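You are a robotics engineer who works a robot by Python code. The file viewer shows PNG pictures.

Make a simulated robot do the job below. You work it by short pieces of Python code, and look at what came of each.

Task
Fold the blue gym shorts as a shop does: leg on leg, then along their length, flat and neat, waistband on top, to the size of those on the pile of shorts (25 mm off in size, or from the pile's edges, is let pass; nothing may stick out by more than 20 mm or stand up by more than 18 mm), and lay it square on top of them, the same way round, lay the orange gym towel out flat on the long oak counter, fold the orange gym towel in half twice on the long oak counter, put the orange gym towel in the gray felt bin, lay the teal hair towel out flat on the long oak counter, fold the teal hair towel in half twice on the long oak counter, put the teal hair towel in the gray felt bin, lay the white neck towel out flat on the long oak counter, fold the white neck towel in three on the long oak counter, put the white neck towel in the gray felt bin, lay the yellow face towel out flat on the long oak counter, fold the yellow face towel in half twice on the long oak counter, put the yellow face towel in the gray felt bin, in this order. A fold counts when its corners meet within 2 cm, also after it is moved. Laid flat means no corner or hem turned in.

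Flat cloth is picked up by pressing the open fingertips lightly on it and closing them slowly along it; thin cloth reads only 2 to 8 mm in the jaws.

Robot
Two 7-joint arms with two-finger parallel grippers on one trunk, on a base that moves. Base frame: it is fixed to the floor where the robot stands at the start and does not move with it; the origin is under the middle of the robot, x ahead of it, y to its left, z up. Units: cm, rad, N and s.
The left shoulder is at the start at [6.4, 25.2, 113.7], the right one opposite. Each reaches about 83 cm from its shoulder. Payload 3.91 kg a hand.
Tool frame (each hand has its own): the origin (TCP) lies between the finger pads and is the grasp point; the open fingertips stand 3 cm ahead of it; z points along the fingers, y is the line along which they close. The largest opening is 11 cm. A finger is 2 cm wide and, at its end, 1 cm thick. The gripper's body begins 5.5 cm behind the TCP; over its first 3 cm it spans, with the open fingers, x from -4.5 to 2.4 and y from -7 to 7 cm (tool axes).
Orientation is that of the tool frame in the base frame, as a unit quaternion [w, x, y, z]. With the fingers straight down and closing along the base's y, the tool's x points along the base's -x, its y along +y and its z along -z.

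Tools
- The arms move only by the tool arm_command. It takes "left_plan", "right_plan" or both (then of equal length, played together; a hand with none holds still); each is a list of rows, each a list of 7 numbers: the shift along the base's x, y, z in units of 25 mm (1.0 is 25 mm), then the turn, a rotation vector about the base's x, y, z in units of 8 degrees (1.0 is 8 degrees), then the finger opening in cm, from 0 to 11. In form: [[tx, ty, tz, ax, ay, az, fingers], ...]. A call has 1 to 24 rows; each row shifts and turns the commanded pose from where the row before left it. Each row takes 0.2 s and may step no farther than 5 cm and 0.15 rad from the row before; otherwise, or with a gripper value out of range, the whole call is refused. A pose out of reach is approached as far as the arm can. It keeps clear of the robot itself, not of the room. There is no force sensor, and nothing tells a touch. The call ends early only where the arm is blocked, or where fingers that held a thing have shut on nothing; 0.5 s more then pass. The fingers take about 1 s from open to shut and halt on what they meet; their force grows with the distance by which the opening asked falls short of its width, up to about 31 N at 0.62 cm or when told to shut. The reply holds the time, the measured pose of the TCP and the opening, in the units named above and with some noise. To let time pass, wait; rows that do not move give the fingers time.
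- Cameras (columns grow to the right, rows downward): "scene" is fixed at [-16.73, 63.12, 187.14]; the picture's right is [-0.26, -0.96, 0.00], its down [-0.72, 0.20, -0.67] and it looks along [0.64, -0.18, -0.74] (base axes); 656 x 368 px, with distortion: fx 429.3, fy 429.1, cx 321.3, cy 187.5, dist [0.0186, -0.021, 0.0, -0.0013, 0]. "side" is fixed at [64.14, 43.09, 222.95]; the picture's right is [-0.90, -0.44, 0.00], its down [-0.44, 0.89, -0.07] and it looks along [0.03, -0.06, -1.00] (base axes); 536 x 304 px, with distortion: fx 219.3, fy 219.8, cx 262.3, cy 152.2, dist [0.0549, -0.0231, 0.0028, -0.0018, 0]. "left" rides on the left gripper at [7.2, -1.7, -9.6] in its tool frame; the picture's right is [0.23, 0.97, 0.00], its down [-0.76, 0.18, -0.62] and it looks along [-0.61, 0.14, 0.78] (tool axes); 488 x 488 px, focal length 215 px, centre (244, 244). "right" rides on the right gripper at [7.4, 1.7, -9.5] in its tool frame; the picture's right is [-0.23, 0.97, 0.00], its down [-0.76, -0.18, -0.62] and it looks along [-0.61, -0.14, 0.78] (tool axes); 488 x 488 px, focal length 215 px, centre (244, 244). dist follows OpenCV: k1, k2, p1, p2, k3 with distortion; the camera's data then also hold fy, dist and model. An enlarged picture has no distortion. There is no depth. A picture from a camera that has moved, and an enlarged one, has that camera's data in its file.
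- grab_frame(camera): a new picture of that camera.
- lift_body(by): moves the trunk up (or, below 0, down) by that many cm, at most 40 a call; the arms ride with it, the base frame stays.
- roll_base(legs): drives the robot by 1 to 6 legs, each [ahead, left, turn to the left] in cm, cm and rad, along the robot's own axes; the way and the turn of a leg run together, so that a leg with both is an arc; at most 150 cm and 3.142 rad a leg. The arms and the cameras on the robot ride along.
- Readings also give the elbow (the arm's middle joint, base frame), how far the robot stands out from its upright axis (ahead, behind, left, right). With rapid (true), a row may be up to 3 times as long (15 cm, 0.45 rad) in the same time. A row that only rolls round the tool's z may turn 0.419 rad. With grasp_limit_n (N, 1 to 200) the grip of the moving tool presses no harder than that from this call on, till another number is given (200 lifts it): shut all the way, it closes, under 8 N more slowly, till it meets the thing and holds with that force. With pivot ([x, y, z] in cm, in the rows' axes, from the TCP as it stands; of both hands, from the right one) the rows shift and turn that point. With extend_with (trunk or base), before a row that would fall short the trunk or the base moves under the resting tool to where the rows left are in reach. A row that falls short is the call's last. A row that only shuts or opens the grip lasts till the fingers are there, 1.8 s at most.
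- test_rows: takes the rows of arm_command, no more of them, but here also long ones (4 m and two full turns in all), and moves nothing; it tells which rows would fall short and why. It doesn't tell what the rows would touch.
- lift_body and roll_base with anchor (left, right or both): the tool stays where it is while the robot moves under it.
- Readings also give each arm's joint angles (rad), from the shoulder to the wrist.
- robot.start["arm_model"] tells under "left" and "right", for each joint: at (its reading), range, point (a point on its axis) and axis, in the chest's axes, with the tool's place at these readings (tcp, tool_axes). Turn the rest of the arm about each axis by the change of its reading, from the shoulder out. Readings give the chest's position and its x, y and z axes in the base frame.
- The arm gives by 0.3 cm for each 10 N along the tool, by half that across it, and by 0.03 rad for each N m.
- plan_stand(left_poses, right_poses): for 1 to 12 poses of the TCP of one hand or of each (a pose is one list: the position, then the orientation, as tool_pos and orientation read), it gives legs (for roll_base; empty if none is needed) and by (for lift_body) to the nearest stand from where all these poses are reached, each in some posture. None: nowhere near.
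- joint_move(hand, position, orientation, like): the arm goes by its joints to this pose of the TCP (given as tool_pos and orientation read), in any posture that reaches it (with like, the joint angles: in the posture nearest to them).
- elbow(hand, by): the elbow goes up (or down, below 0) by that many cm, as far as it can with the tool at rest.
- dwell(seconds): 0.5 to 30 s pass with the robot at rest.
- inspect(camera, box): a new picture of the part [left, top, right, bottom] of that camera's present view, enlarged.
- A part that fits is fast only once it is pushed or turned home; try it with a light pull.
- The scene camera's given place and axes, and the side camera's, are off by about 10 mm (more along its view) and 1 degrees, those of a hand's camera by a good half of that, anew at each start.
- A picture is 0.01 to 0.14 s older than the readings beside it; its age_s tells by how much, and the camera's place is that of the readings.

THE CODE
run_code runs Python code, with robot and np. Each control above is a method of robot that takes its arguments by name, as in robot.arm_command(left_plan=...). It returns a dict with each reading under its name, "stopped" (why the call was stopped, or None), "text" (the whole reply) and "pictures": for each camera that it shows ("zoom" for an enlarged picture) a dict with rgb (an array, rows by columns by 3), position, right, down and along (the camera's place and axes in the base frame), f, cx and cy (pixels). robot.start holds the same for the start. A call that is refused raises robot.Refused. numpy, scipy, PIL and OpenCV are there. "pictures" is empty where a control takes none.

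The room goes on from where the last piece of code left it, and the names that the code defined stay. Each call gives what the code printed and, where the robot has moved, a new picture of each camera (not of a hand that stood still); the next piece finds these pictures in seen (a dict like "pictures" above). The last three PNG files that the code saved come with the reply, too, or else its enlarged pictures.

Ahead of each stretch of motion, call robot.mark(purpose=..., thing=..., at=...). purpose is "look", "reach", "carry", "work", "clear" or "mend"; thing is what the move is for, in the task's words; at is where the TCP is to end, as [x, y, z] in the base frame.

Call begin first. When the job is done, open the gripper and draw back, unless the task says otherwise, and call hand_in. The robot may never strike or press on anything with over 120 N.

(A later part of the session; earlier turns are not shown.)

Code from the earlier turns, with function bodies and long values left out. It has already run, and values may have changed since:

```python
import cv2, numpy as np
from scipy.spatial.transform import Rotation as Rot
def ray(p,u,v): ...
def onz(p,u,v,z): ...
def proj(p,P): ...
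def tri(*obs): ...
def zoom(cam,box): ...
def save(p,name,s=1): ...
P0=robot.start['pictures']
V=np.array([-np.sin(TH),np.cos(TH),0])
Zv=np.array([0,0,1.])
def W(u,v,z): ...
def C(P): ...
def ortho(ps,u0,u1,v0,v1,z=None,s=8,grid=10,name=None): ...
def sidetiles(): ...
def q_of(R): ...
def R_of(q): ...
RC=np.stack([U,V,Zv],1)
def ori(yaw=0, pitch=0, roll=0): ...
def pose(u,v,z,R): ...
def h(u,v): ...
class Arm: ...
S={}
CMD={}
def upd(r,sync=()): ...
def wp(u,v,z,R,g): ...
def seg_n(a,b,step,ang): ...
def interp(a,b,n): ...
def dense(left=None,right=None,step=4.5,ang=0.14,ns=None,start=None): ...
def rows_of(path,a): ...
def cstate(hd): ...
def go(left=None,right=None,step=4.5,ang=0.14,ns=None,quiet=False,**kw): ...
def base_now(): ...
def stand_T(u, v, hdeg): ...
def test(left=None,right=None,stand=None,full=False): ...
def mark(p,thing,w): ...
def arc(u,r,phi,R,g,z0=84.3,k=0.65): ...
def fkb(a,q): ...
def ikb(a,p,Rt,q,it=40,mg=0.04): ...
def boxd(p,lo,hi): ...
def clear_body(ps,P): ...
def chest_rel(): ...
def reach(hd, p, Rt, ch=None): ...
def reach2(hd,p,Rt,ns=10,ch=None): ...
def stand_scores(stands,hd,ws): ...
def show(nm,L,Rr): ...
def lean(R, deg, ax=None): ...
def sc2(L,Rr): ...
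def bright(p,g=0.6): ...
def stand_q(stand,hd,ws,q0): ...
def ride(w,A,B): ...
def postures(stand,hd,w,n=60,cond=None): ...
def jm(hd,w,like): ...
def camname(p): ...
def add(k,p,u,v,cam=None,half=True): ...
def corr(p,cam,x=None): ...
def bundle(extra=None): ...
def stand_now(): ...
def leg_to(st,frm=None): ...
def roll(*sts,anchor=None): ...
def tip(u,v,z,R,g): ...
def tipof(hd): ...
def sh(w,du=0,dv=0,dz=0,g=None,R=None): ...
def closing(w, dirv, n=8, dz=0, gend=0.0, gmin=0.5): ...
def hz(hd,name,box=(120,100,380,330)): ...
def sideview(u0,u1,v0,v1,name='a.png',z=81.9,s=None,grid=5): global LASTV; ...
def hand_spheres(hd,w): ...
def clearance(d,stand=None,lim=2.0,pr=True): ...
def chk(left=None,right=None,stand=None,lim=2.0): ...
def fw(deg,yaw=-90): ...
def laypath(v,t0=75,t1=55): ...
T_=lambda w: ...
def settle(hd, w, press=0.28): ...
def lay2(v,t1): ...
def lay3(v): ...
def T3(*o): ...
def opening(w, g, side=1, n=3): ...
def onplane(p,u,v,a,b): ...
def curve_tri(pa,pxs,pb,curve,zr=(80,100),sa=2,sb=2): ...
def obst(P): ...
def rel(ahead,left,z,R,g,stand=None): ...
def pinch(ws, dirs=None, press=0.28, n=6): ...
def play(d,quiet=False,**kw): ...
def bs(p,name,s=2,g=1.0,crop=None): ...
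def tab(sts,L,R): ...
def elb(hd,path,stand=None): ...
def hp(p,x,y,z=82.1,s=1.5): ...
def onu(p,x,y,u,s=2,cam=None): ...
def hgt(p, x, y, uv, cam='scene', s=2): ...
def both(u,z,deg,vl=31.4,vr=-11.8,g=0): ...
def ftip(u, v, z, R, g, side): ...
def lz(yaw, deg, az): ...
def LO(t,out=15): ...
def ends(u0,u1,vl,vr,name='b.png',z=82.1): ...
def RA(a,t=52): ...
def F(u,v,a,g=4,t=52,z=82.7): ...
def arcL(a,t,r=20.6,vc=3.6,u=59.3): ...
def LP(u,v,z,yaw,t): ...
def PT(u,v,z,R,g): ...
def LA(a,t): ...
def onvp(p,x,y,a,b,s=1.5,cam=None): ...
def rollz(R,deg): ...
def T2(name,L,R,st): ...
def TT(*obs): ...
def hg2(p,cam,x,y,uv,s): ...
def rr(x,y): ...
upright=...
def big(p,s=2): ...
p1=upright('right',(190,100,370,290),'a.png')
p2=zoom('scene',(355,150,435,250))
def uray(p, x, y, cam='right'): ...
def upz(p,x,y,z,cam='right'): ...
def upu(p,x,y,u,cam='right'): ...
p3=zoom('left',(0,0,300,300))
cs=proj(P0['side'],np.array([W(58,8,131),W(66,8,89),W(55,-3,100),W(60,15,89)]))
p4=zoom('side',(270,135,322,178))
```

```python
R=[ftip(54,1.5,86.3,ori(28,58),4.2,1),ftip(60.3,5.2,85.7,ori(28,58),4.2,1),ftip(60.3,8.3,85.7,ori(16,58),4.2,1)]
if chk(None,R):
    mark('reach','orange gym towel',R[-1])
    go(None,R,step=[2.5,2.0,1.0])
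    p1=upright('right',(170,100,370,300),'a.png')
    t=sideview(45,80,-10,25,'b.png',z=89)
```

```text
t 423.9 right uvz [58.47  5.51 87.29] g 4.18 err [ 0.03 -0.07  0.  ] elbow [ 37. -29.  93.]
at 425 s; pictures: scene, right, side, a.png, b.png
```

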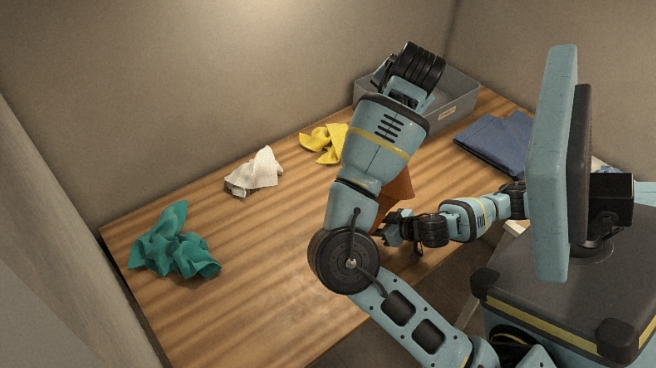

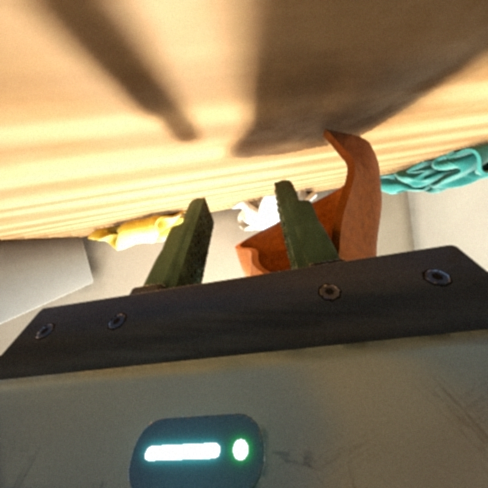

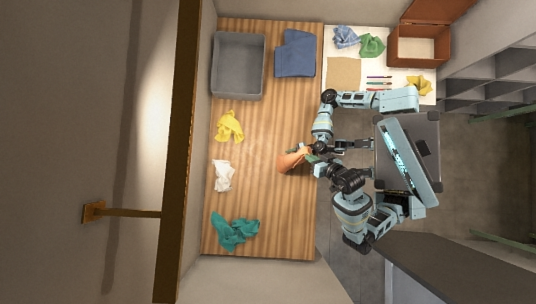

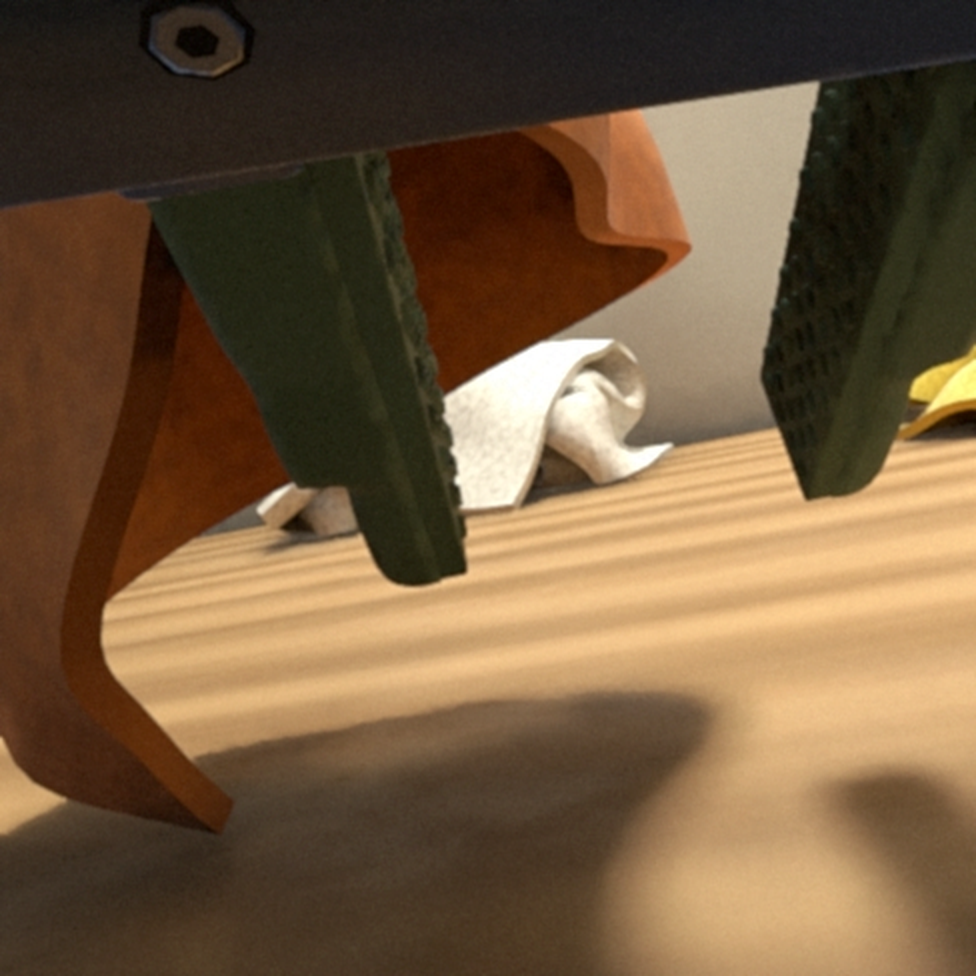

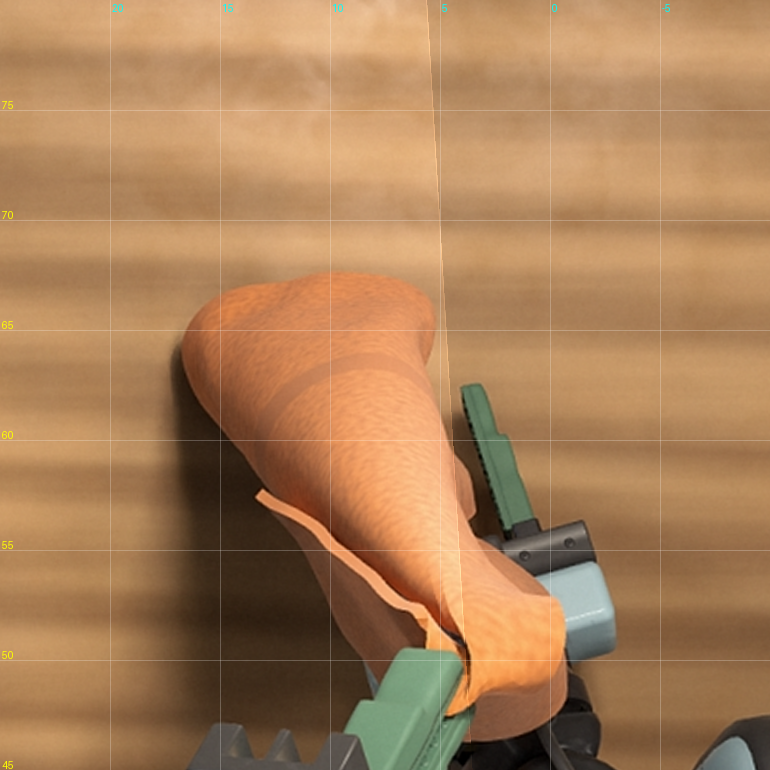

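```python
for xy in[(608,232),(580,238),(690,247),(600,170),(545,125),(615,112)]: print('flap',xy,[upu(p1,*xy,u).tolist() for u in(59,61,63,65)])
print(uray(p1,0,0)[0])
```

```text
flap (608, 232) [[59.0, 5.6, 88.0], [61.0, 5.8, 88.3], [63.0, 6.1, 88.6], [65.0, 6.4, 88.8]]
flap (580, 238) [[59.0, 5.9, 88.1], [61.0, 6.2, 88.3], [63.0, 6.6, 88.6], [65.0, 6.9, 88.8]]
flap (690, 247) [[59.0, 4.7, 87.7], [61.0, 4.8, 87.9], [63.0, 4.9, 88.1], [65.0, 5.1, 88.3]]
flap (600, 170) [[59.0, 5.5, 88.8], [61.0, 5.8, 89.2], [63.0, 6.0, 89.5], [65.0, 6.3, 89.9]]
flap (545, 125) [[59.0, 6.0, 89.4], [61.0, 6.4, 89.9], [63.0, 6.7, 90.4], [65.0, 7.1, 90.9]]
flap (615, 112) [[59.0, 5.2, 89.4], [61.0, 5.4, 89.9], [63.0, 5.6, 90.4], [65.0, 5.8, 90.9]]
[47.20867727  3.9334858  86.49736669]
at 425 s; pictures: none, as the robot has not moved
```

```python
R=[PT(61.3,6.4,88.4,ori(11,63),4.2),PT(63.6,6.2,90.2,ori(8,68),4.2)]
if chk(None,R):
    mark('reach','orange gym towel',R[-1])
    go(None,R,step=[1.2,1.0])
    p1=upright('right',(170,130,330,290),'a.png')
    t=sideview(45,80,-10,25,'b.png',z=90)
```

```text
t 427.4 right uvz [60.88  5.73 91.3 ] g 4.18 err [ 0.03 -0.09 -0.02] elbow [ 38. -27.  93.]
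at 428 s; pictures: scene, right, side, a.png, b.png
```

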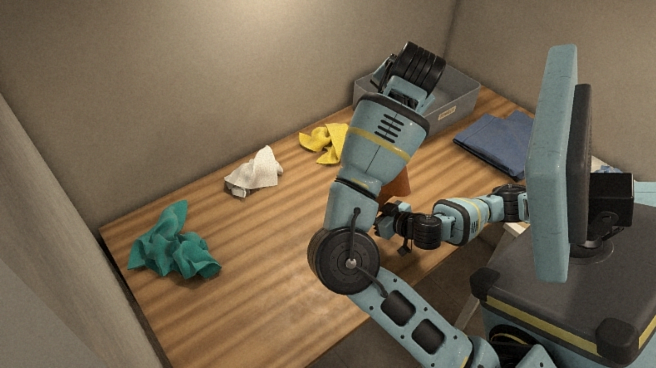

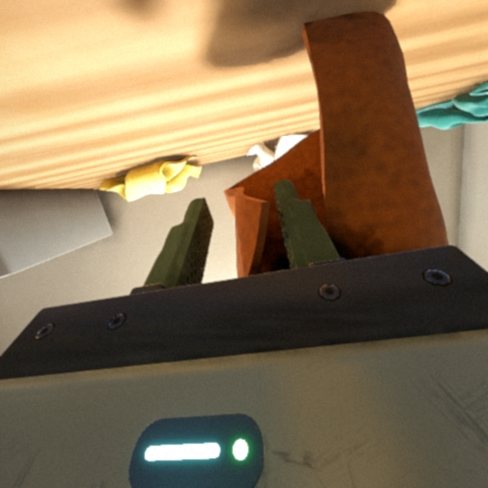

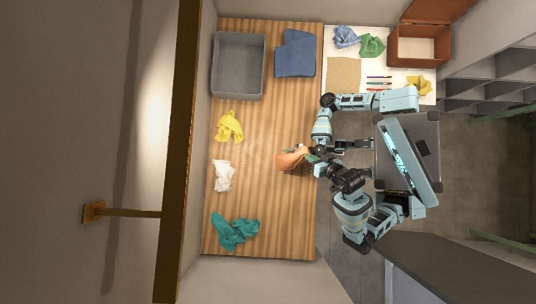

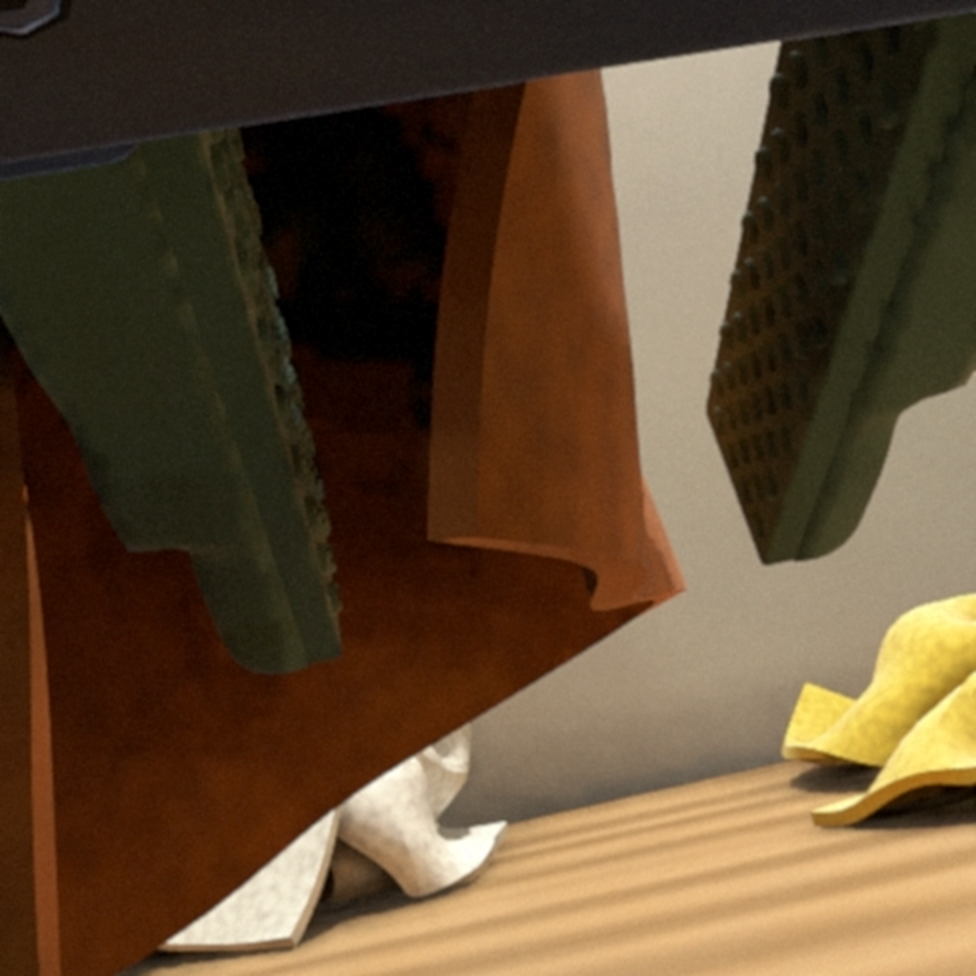

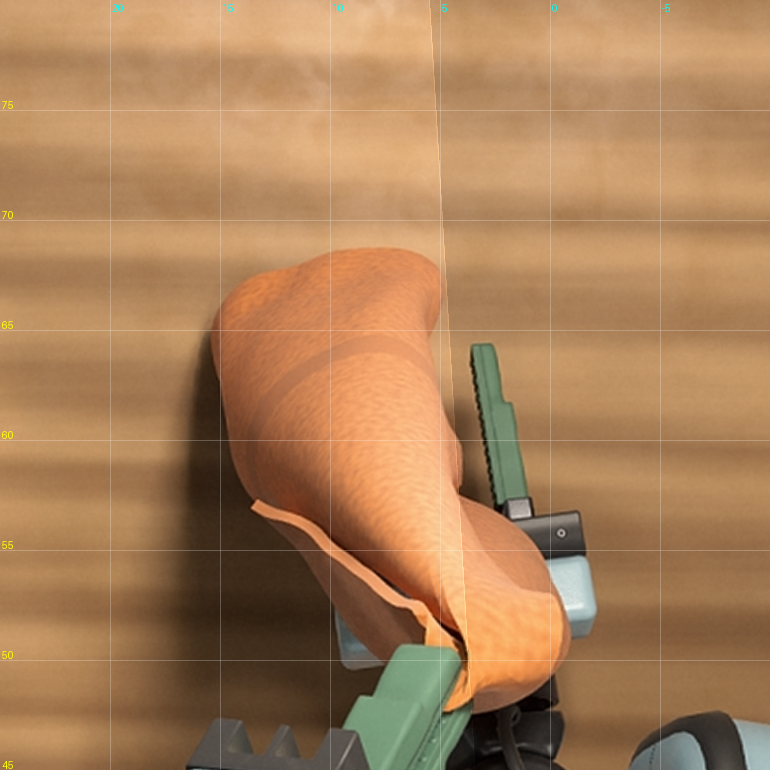

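```python
def tool_of(hd,uvz):
    w=CMD[hd]; return (w[1].T@(W(*uvz)-w[0])).round(1)
for xy in [(450,540),(590,570),(685,590),(490,100)]:
    o,d=uray(p1,*xy); print(xy,[(t,(o+d*t).round(1).tolist(),tool_of('right',o+d*t).tolist()) for t in (11,12.5,14)])
w=CMD['right']
w1=[w[0]+w[1][:,2]*0.3+Zv*0.2,w[1],2.0]
mark('reach','orange gym towel',w1)
go(None,[w1,[w1[0],w1[1],0.0]],ns=[2,2],grasp_limit_n=200)
print(S['right_gripper_width'])
p1=upright('right',(170,130,330,290),'a.png')
```

```text
(450, 540) [(11, [60.7, 6.8, 89.5], [1.7, 1.0, 0.7]), (12.5, [62.2, 6.9, 89.6], [1.0, 0.9, 2.0]), (14, [63.7, 7.1, 89.7], [0.3, 0.8, 3.4])]
(590, 570) [(11, [60.8, 5.7, 89.0], [2.2, -0.1, 0.8]), (12.5, [62.3, 5.7, 89.1], [1.5, -0.3, 2.2]), (14, [63.8, 5.7, 89.1], [0.9, -0.5, 3.5])]
(685, 590) [(11, [60.8, 5.0, 88.7], [2.5, -0.8, 0.8]), (12.5, [62.3, 4.9, 88.7], [1.9, -1.1, 2.2]), (14, [63.8, 4.8, 88.7], [1.4, -1.4, 3.5])]
(490, 100) [(11, [59.9, 5.7, 92.9], [-1.1, -0.0, -1.4]), (12.5, [61.3, 5.6, 93.5], [-2.1, -0.2, -0.4]), (14, [62.7, 5.6, 94.1], [-3.2, -0.4, 0.6])]
t 430.0 right uvz [61.18  5.8  91.39] g 0.34 err [ 0.06 -0.06 -0.02] elbow [ 38. -27.  94.]
0.34
at 430 s; pictures: scene, right, side, a.png
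```

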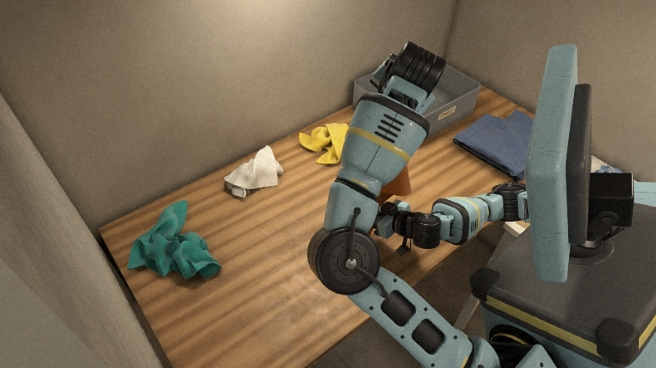

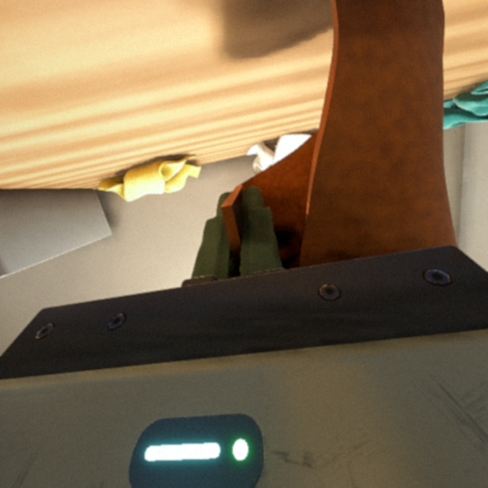

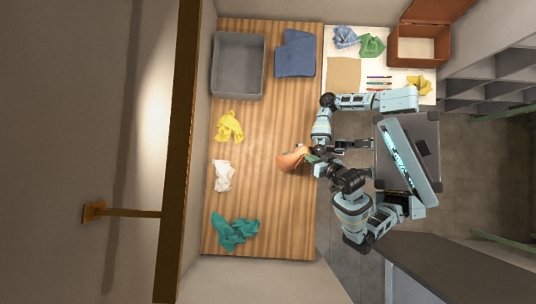

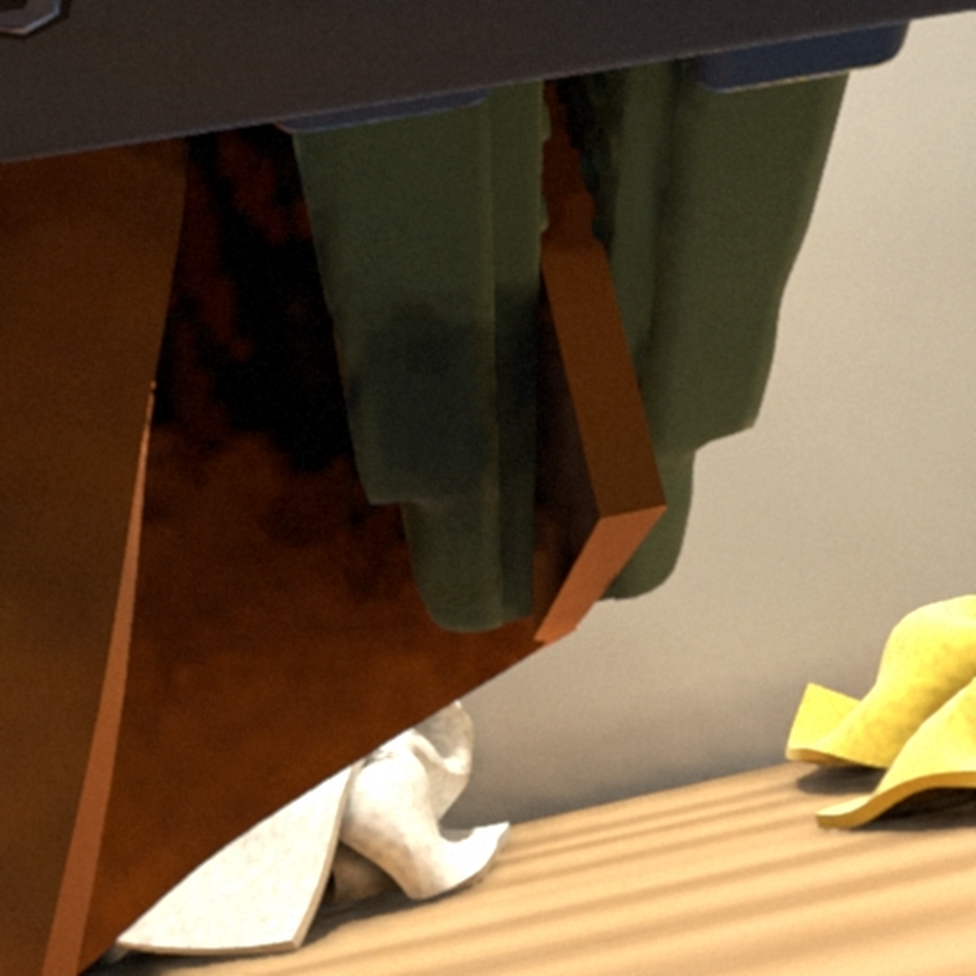

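```python
print(np.round(RC.T@fw(50,90),2), np.round(RC.T@rollz(ori(0,50),-90),2),np.round(RC.T@rollz(ori(0,50),90),2))
sg=-1 if np.allclose(fw(50,90),rollz(ori(0,50),-90),atol=1e-3) else 1
L=[PT(60,14,130.5,lz(-82,38,-30),0),PT(65,22,123,lz(-86,30,-18),0),PT(75,26.3,110.5,fw(22,-90),0)]
R=[PT(65,-4,95,rollz(ori(8,63),sg*22),0),PT(68,-11.5,103.5,rollz(ori(4,55),sg*55),0),PT(75,-16.3,113,fw(42,90),0)]
print(chk(L,R)); print(elb('right',R),elb('left',L))
d=dense(L,R,step=3)
print([round(float(np.linalg.norm(a[0]+3*a[1][:,2]-b[0]-3*b[1][:,2])),1) for a,b in zip(d['left'],d['right'])])
```

```text
[[-0.   -0.64  0.77]
 [-1.    0.   -0.  ]
 [-0.   -0.77 -0.64]] [[-0.   -0.64  0.77]
 [-1.    0.   -0.  ]
 [-0.   -0.77 -0.64]] [[-0.    0.64  0.77]
 [ 1.    0.   -0.  ]
 [-0.    0.77 -0.64]]
True
[[39.0, -36.0, 100.0], [39.0, -41.0, 110.0], [41.0, -38.0, 119.0]] [[35.0, 42.0, 130.0], [35.0, 45.0, 127.0], [40.0, 39.0, 123.0]]
[40.9, 40.2, 39.9, 40.1, 38.8, 38.1, 37.8, 38.1, 38.9, 38.5, 38.5, 39.0, 39.8, 41.1, 42.7]
at 430 s; pictures: scene, side
```

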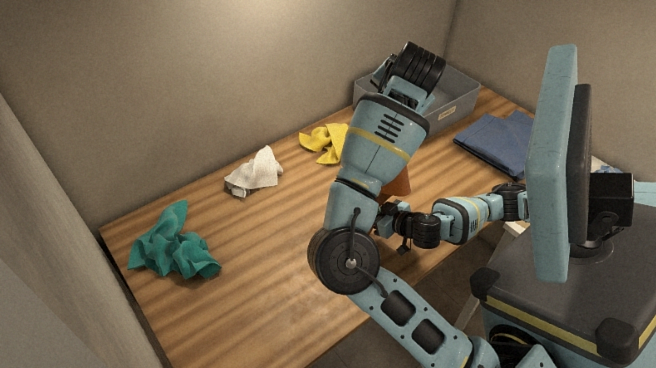

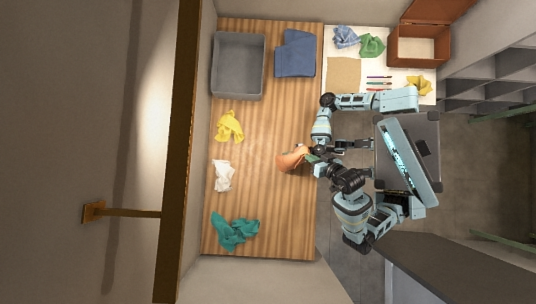

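```python
mark('work','orange gym towel',R[-1])
go(L,R,step=[3,3.5,3])
p2=zoom('scene',(290,90,470,250)); bs(p2,'a.png',2,1.2)
t=sideview(55,95,-30,40,'b.png',z=100)
```

```text
t 433.9 left uvz [ 73.92  26.39 113.37] g 0.38 err [0.04 0.09 0.09] elbow [ 40.  40. 122.]
t 433.9 right uvz [ 72.85 -16.38 115.29] g 0.34 err [-0.15 -0.08  0.06] elbow [ 41. -38. 118.]
at 435 s; pictures: scene, right, left, side, a.png, b.png
```

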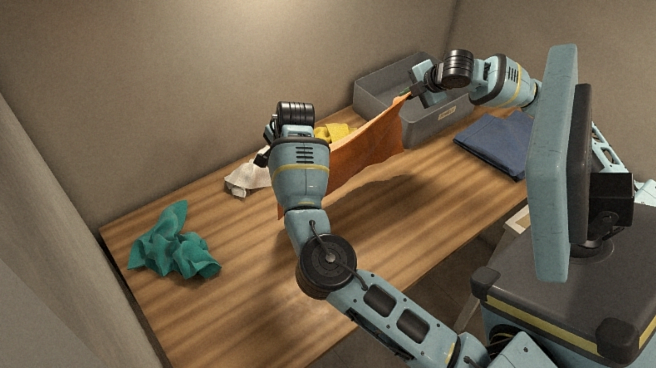

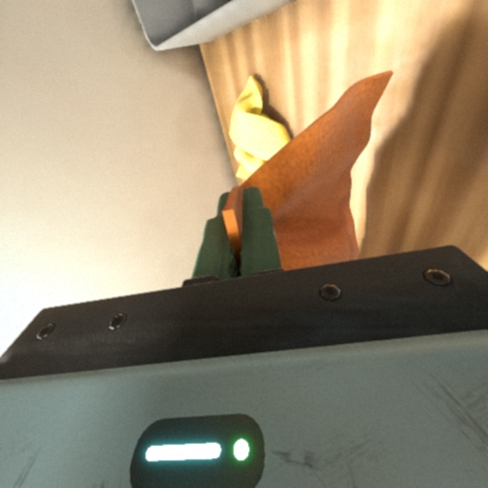

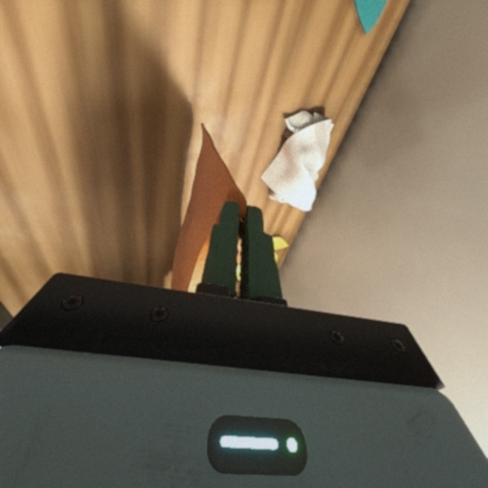

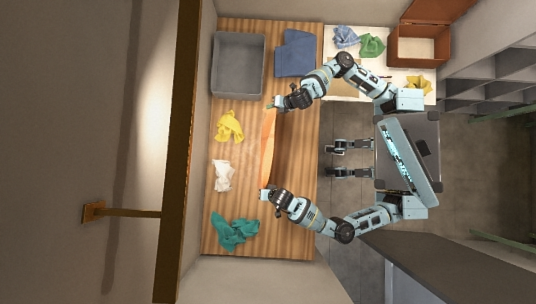

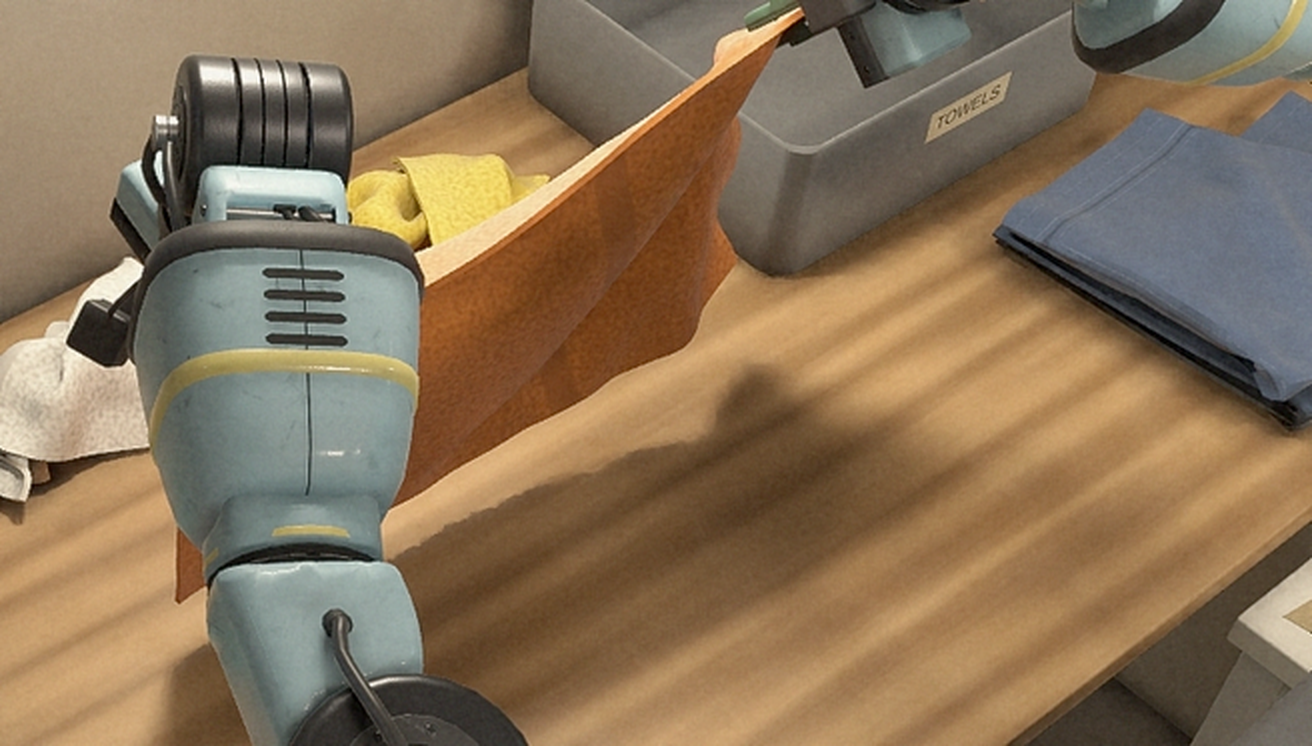

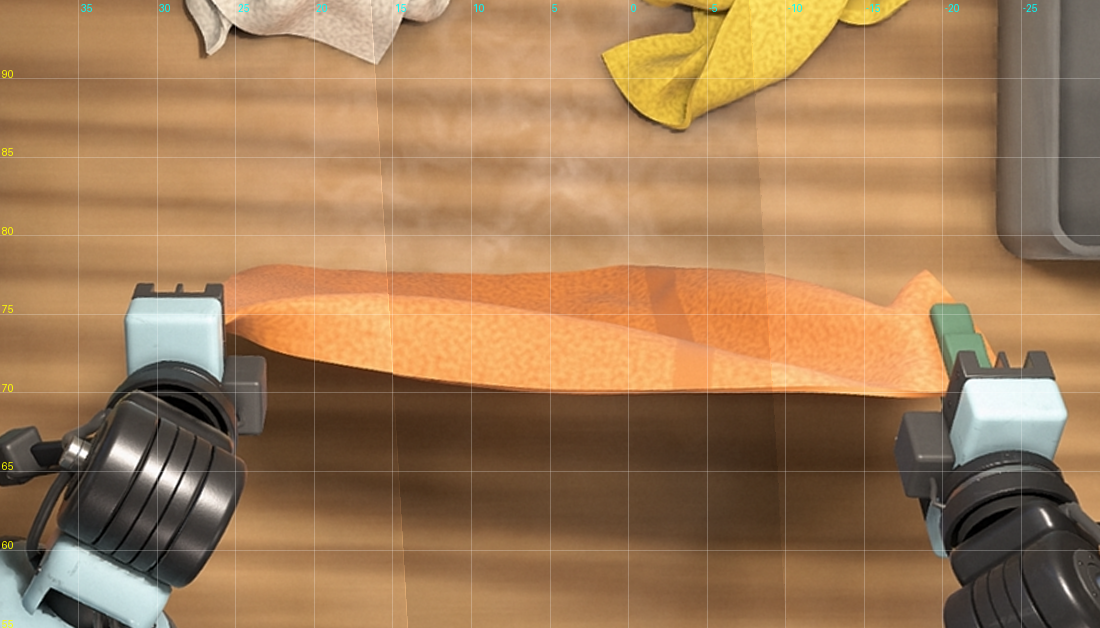

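```python
import types
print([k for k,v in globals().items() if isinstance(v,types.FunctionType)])
vl,vr=26.5,-16.6
L=[PT(78,vl,105.5,fw(22,-90),0),PT(68,vl,97,fw(15,-90),0),PT(57,vl,87.5,fw(6,-90),0),PT(51.5,vl,83.2,fw(0,-90),0),PT(50.6,vl,82.1,fw(0,-90),0)]
R=[PT(77.5,vr,107.3,RA(-6,42),0),PT(67,vr,98.5,RA(-10,42),0),PT(55.8,vr,88.8,RA(-12,40),0),PT(50.2,vr,84.2,RA(-12,38),0),PT(49.3,vr,83.3,RA(-12,38),0)]
print(chk(L,R))
wr=R[-1]
R2=[sh(wr,g=1.6),sh(wr,du=-5,dv=1,dz=1.0,g=1.6,R=RA(-12,30)),sh(wr,du=-5,dv=1,dz=8,g=3,R=RA(-12,20))]
print(chk(L+[L[-1]]*3,R+R2))
```

```text
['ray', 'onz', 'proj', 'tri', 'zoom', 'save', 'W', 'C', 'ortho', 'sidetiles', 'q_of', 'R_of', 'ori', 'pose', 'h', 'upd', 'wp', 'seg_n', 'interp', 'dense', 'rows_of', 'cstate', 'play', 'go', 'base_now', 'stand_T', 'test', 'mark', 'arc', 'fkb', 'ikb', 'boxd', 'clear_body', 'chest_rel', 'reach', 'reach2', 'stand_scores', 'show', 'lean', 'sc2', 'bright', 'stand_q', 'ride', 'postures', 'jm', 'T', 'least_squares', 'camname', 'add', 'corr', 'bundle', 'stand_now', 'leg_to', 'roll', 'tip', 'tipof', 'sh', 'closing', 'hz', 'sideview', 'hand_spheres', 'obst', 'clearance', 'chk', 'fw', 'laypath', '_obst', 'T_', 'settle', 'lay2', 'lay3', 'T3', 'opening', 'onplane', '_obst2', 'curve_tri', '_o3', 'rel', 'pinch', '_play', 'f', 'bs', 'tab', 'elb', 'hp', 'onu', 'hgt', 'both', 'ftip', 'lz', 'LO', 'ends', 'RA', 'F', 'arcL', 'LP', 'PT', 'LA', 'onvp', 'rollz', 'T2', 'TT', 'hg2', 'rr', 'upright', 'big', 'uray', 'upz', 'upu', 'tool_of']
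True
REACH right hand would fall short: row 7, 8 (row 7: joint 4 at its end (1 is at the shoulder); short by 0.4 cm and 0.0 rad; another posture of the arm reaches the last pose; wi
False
at 437 s; pictures: scene, side
```

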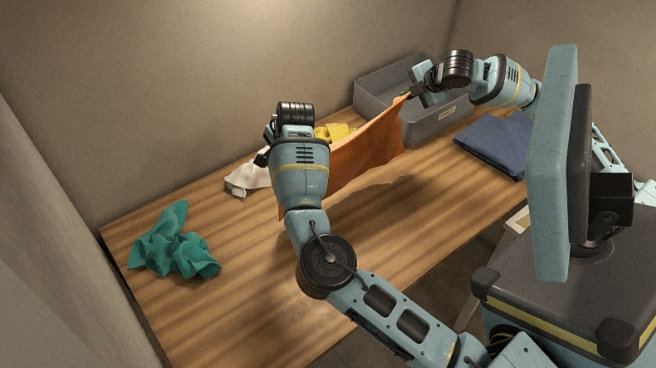

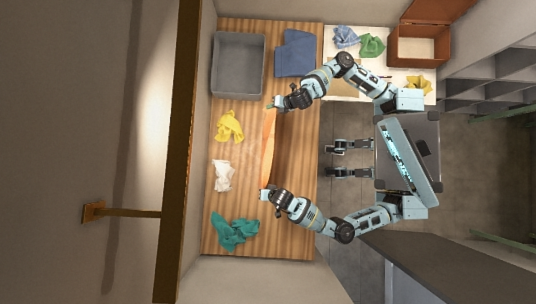

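```python
L=[sh(w,du=1.0) for w in L]; R=[sh(w,du=1.0) for w in R]
wr=R[-1]
R2=[sh(wr,g=1.6),PT(45.2,vr+0.8,83.9,RA(-12,24),1.6),PT(45.5,vr+0.8,91,RA(-6,10),3)]
if chk(L+[L[-1]]*3,R+R2):
    mark('work','orange gym towel',R[-1])
    go(L,R,step=[3,3.2,3.2,2.5,1.2])
    print(tipof('left'),tipof('right'))
    t=sideview(38,85,-30,40,'a.png')
    ends(40,62,vl,vr,'b.png')
```

```text
t 442.0 left uvz [51.71 26.46 85.16] g 0.38 err [ 0.11 -0.04  0.06] elbow [ 34.  51. 110.]
t 442.0 right uvz [ 48.5 -16.3  85.7] g 0.34 err [ 0.01 -0.08  0.04] elbow [ 35. -45. 104.]
[51.72 26.46 82.16] [ 50.31 -16.68  83.34]
at 442 s; pictures: scene, right, left, side, a.png, b.png
```

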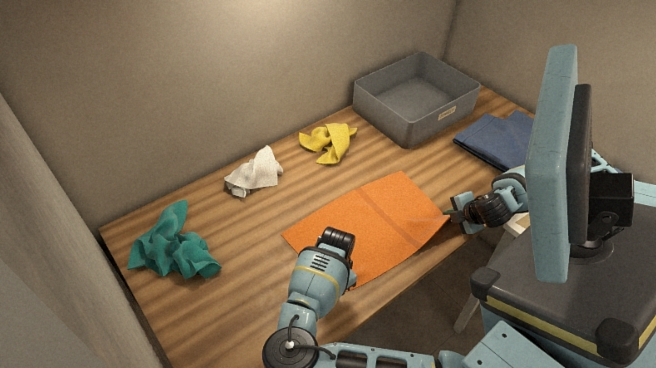

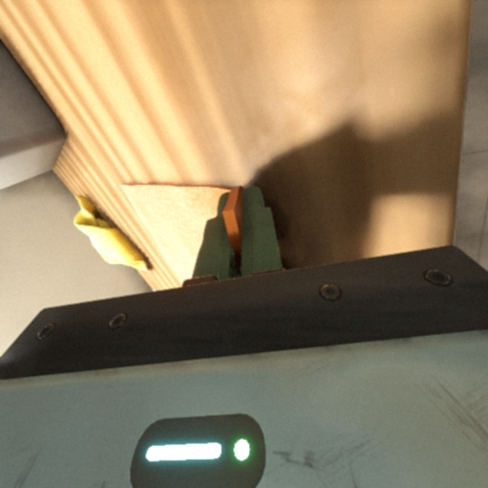

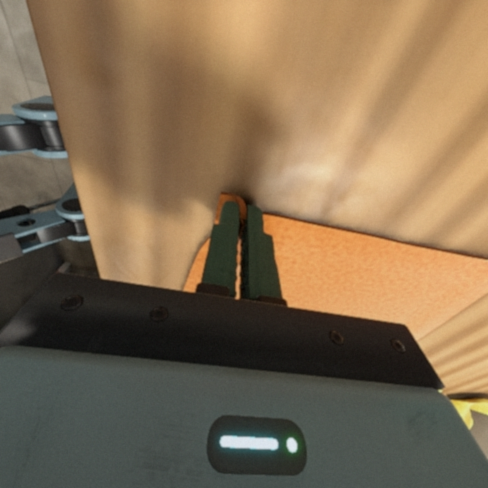

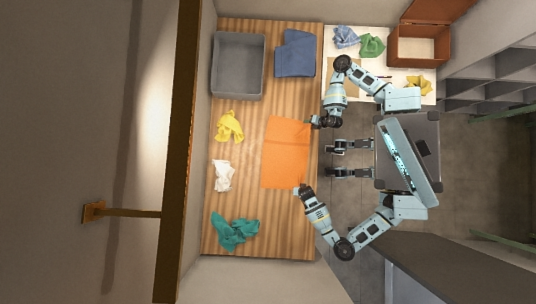

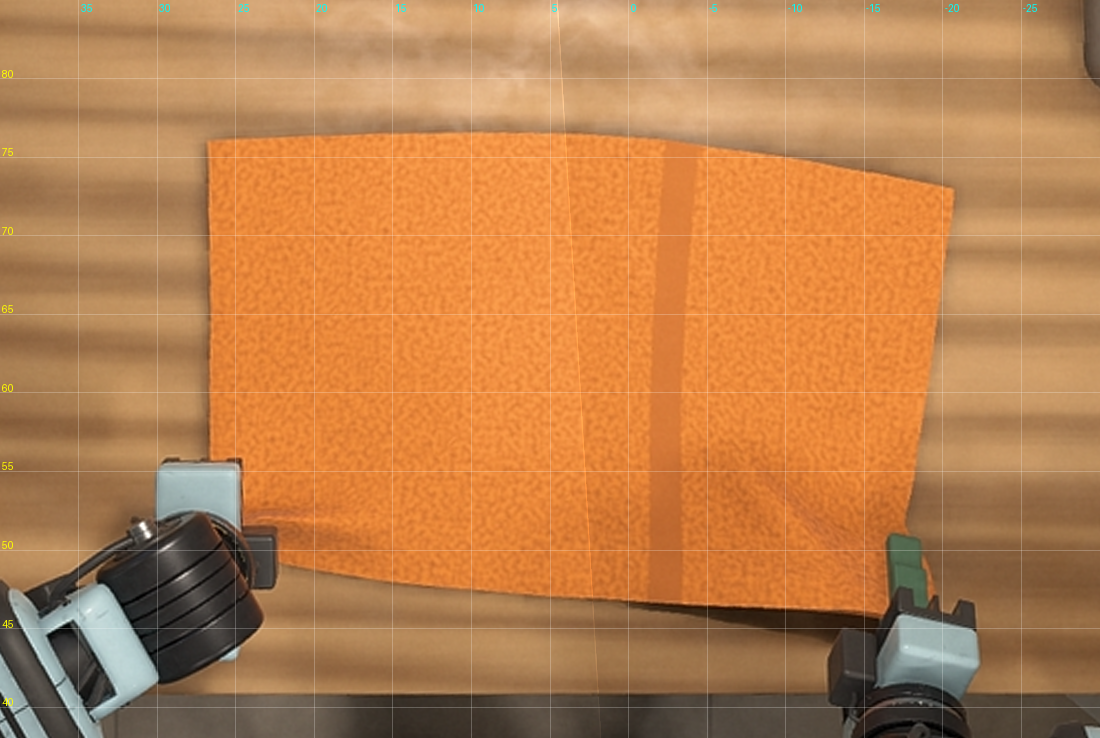

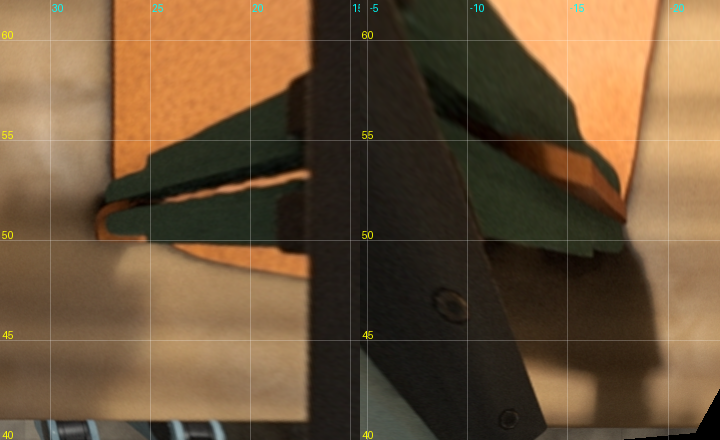

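```python
wl=PT(49.6,vl,82.1,fw(0,-90),0); wl2=sh(wl,dz=-0.3)
op=opening(wl2,4.6,1,3)
L=[wl,wl2]+op+[sh(op[-1],dz=3,du=-0.3),sh(op[-1],dz=9,du=-0.5,dv=1,g=5.5)]
wr=CMD['right']
R=[wr,sh(wr,g=1.6),sh(wr,du=-1.7,dz=0.1,g=1.6,R=RA(-12,34)),PT(46.5,vr+0.5,83.6,RA(-12,28),1.6),PT(44.3,vr+0.8,83.9,RA(-12,20),1.6),PT(44,vr+0.8,86.5,RA(-10,14),2),PT(45.5,vr+0.8,92,RA(-6,6),4)]
if chk(L,R):
    mark('clear','orange gym towel',L[-1])
    go(L,R,step=[1.5,2,2,2,2,3,4])
    t=sideview(38,85,-30,40,'a.png')
    p2=zoom('scene',(270,150,470,300)); bs(p2,'b.png',2,1.0)
```

```text
t 444.7 left uvz [47.23 27.52 93.91] g 5.50 err [0.08 0.02 0.11] elbow [ 31.  54. 114.]
t 444.7 right uvz [ 45.16 -15.84  95.07] g 4.02 err [-0.03 -0.07  0.09] elbow [ 36. -45. 110.]
at 445 s; pictures: scene, right, left, side, a.png, b.png
```

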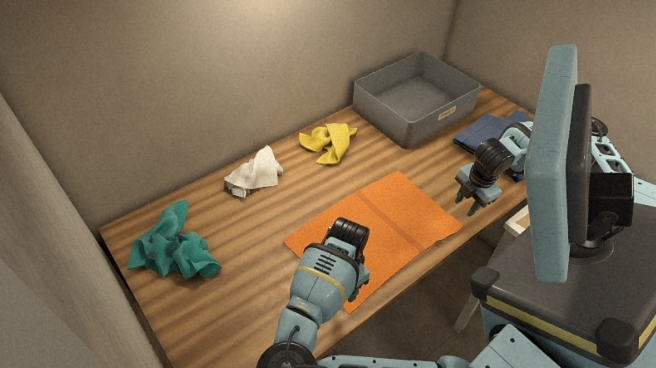

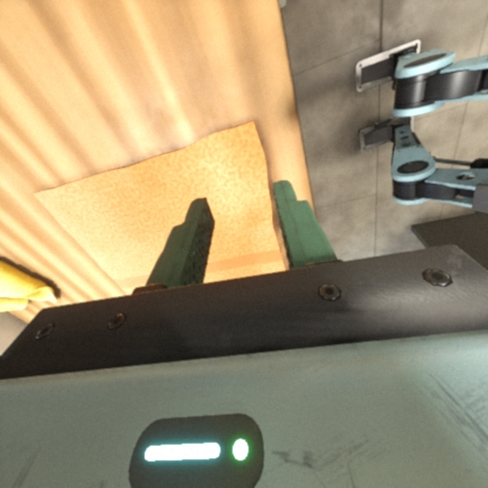

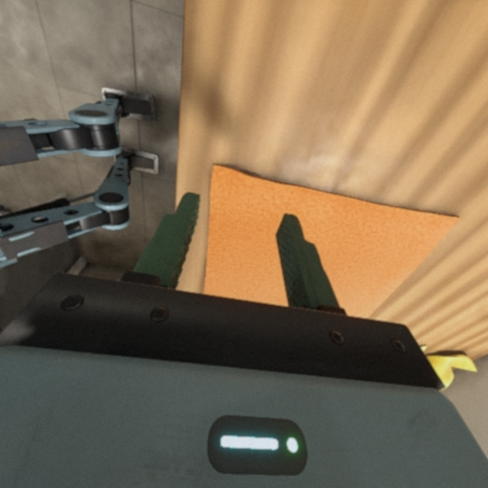

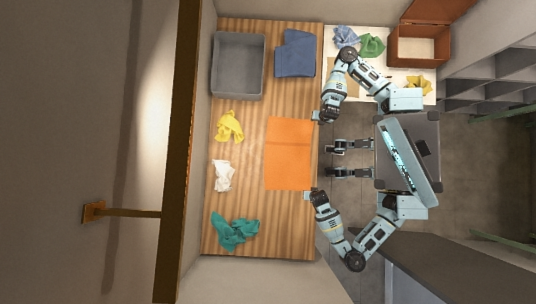

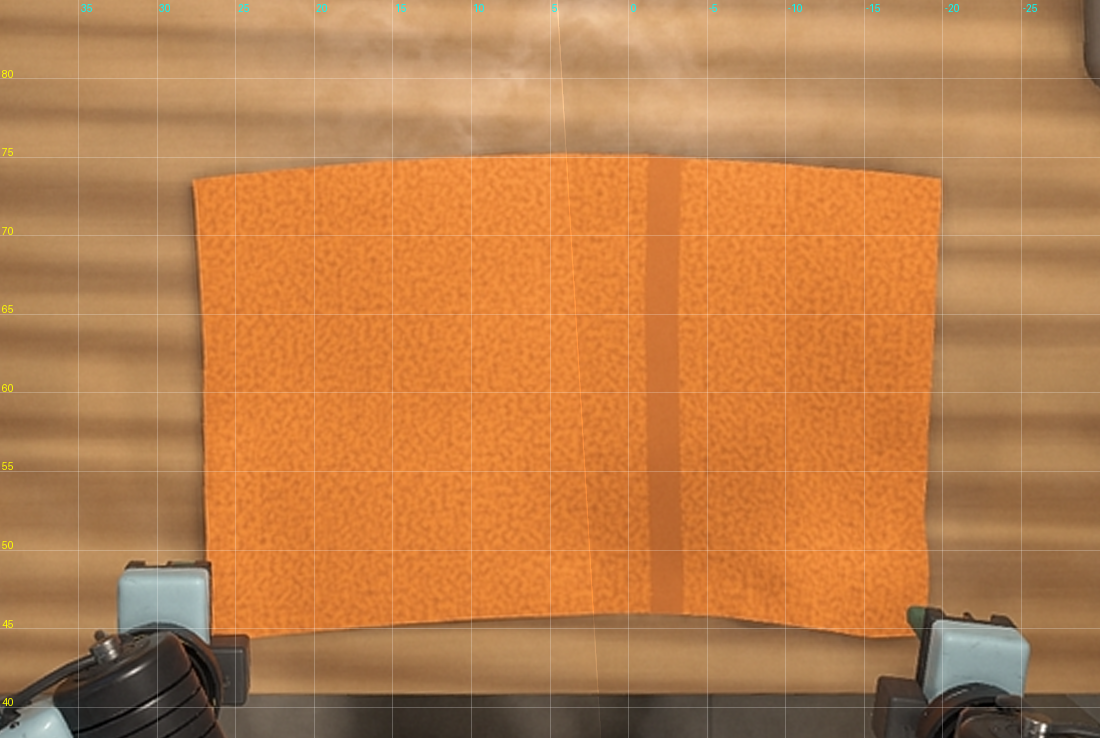

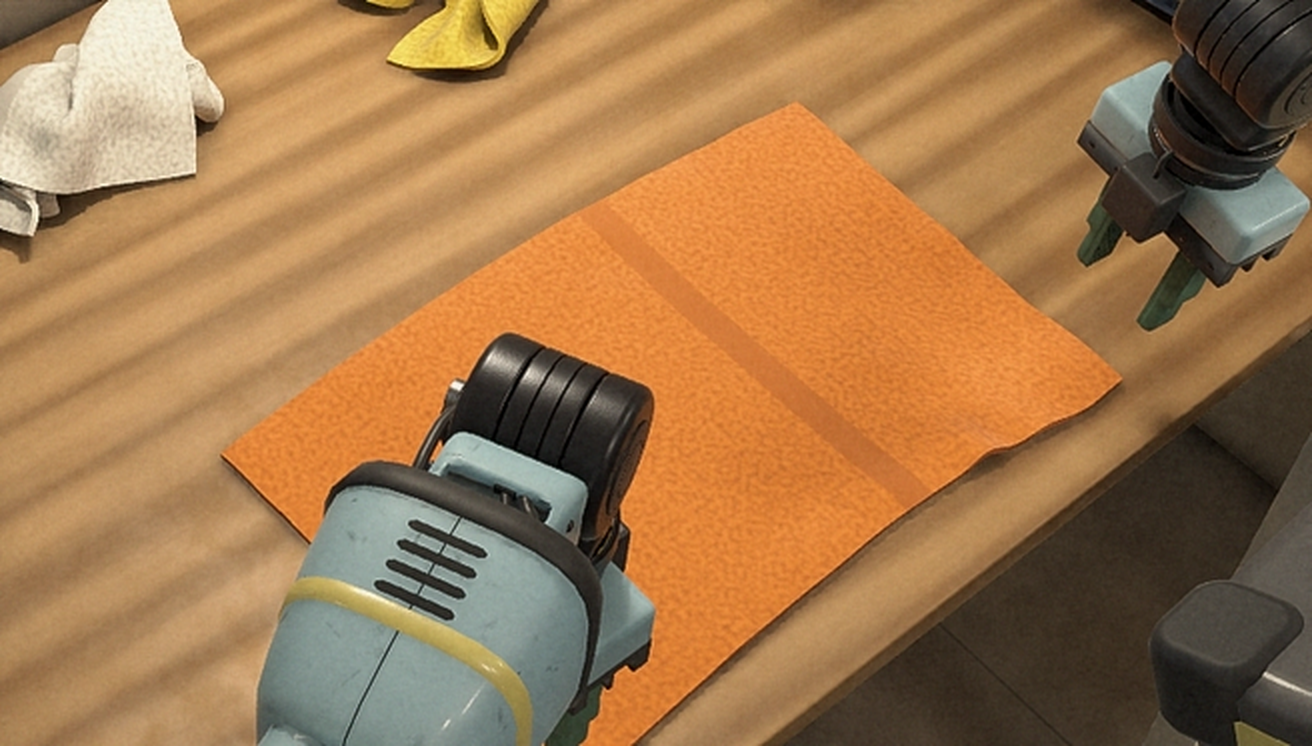

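```python
def SL(R,deg): return Rot.from_rotvec(np.cross(-Zv,V)*np.radians(deg)).as_matrix()@R   # fingers lean to +v
def seq(pl,pr,tl,tr,yl=0,yr=180):
    Rl=ori(yl,pl);Rr=ori(yr,pr)
    L=[PT(48.2,3.7,88,Rl,6.4),tip(48.2,3.7,81.8,Rl,6.4),PT(46,8,96,Rl,0),PT(39.4,14.5,105,Rl,0),PT(39.4,14.5,102,Rl,0),PT(39.4,4,92,SL(Rl,tl/2),0),PT(39.4,-6,82.8,SL(Rl,tl),0)]
    R=[PT(72.8,3.9,88,Rr,6.4),tip(72.8,3.9,81.8,Rr,6.4),PT(70.6,8,96,Rr,0),PT(64,14.5,105,Rr,0),PT(64,14.5,102,Rr,0),PT(64,4,92,SL(Rr,tr/2),0),PT(64,-6,82.8,SL(Rr,tr),0)]
    return L,R
for a in[(0,-15,0,0),(0,-15,15,25),(-10,-15,15,25),(0,-5,10,30),(-10,-20,10,30)]:
    L,R=seq(*a)
    L=[PT(47,18,92,ori(-45,0),6.4)]+L; R=[PT(60,-8,94,ori(135,-8),6.4)]+R
    print(a,test(L,R,full=True)[:900]); clearance(dense(L,R,step=2.5))
```

```text
(0, -15, 0, 0) every row is in reach
(0, -15, 15, 25) every row is in reach
(-10, -15, 15, 25) every row is in reach
(0, -5, 10, 30) right hand would fall short: row 2, 3, 4, 5, 6 (row 2: the arm is stretched; short by 0.4 cm and 0.017 rad; another posture of the arm reaches the last pose; with extend_with the robot looks for a place from which the rows are in reach)
(-10, -20, 10, 30) every row is in reach
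at 445 s; pictures: scene, side
```

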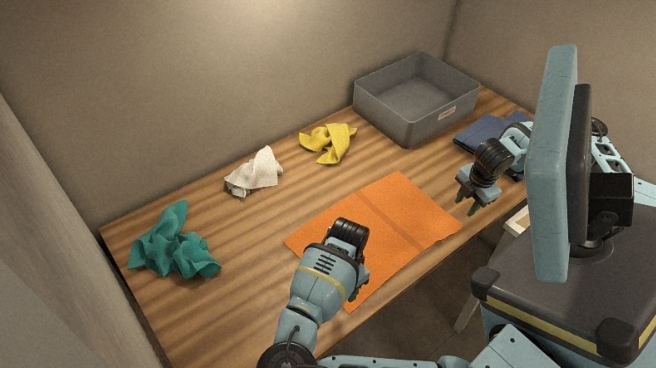

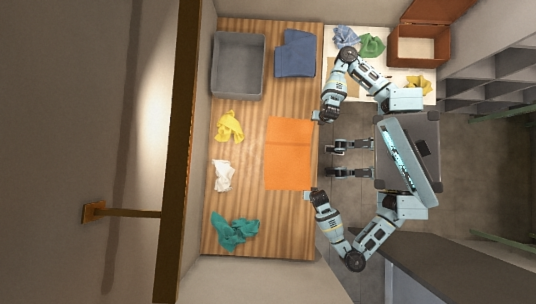

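```python
for a in[(0,-15,30,30),(0,-15,40,40)]:
    L,R=seq(*a)
    L=[PT(47,18,92,ori(-45,0),6.4)]+L; R=[PT(60,-8,94,ori(135,-8),6.4)]+R
    print(a,test(L,R,full=True)[:600]); clearance(dense(L,R,step=2.5))
Rl=ori(0,0);Rr=ori(180,-15)
L=[PT(47,16,91,ori(-45,0),6.4),PT(48.2,4.5,86.5,ori(-5,0),6.4),tip(48.2,3.7,82.7,Rl,6.4)]
R=[PT(59,-7,92,ori(132,-8),6.4),PT(72,3.2,86.5,ori(175,-15),6.4),tip(72.8,3.9,82.7,Rr,6.4)]
if chk(L,R):
    mark('reach','orange gym towel',R[-1])
    go(L,R,step=[4.5,4,1.8])
    print(tipof('left'),tipof('right'))
    zl=hz('left','a.png',(90,100,400,300)); zr=hz('right','b.png',(90,100,400,300))
```

```text
(0, -15, 30, 30) left hand would fall short: row 8 (row 8: the arm would meet the robot's body; short by 4.6 cm and 0.087 rad; no clear posture reaches the last pose from here; it does with the base 0.0 cm ahead and -10.0 to the left; it does with the tool turned by [-0.489, -0.209, 0.0] rad about the base axes; with extend_with the robot looks for a place from which the rows are in reach)
(0, -15, 40, 40) left hand would fall short: row 8 (row 8: the arm would meet the robot's body; short by 8.4 cm and 0.209 rad; no clear posture reaches the last pose from here; it does with the base -14.1 cm ahead and -14.1 to the left; it does with the tool turned by [-0.227, -0.401, -0.244] rad about the base axes; with extend_with the robot looks for a place from which the rows are in reach)
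t 448.4 left uvz [48.37  3.67 85.73] g 6.49 err [ 0.17 -0.03  0.03] elbow [ 43.  33. 110.]
t 448.4 right uvz [72.02  3.81 85.85] g 6.42 err [-0.   -0.09  0.03] elbow [ 44. -17. 108.]
[48.37  3.68 82.73] [72.79  3.79 82.73]
at 448 s; pictures: scene, right, left, side, a.png, b.png
```

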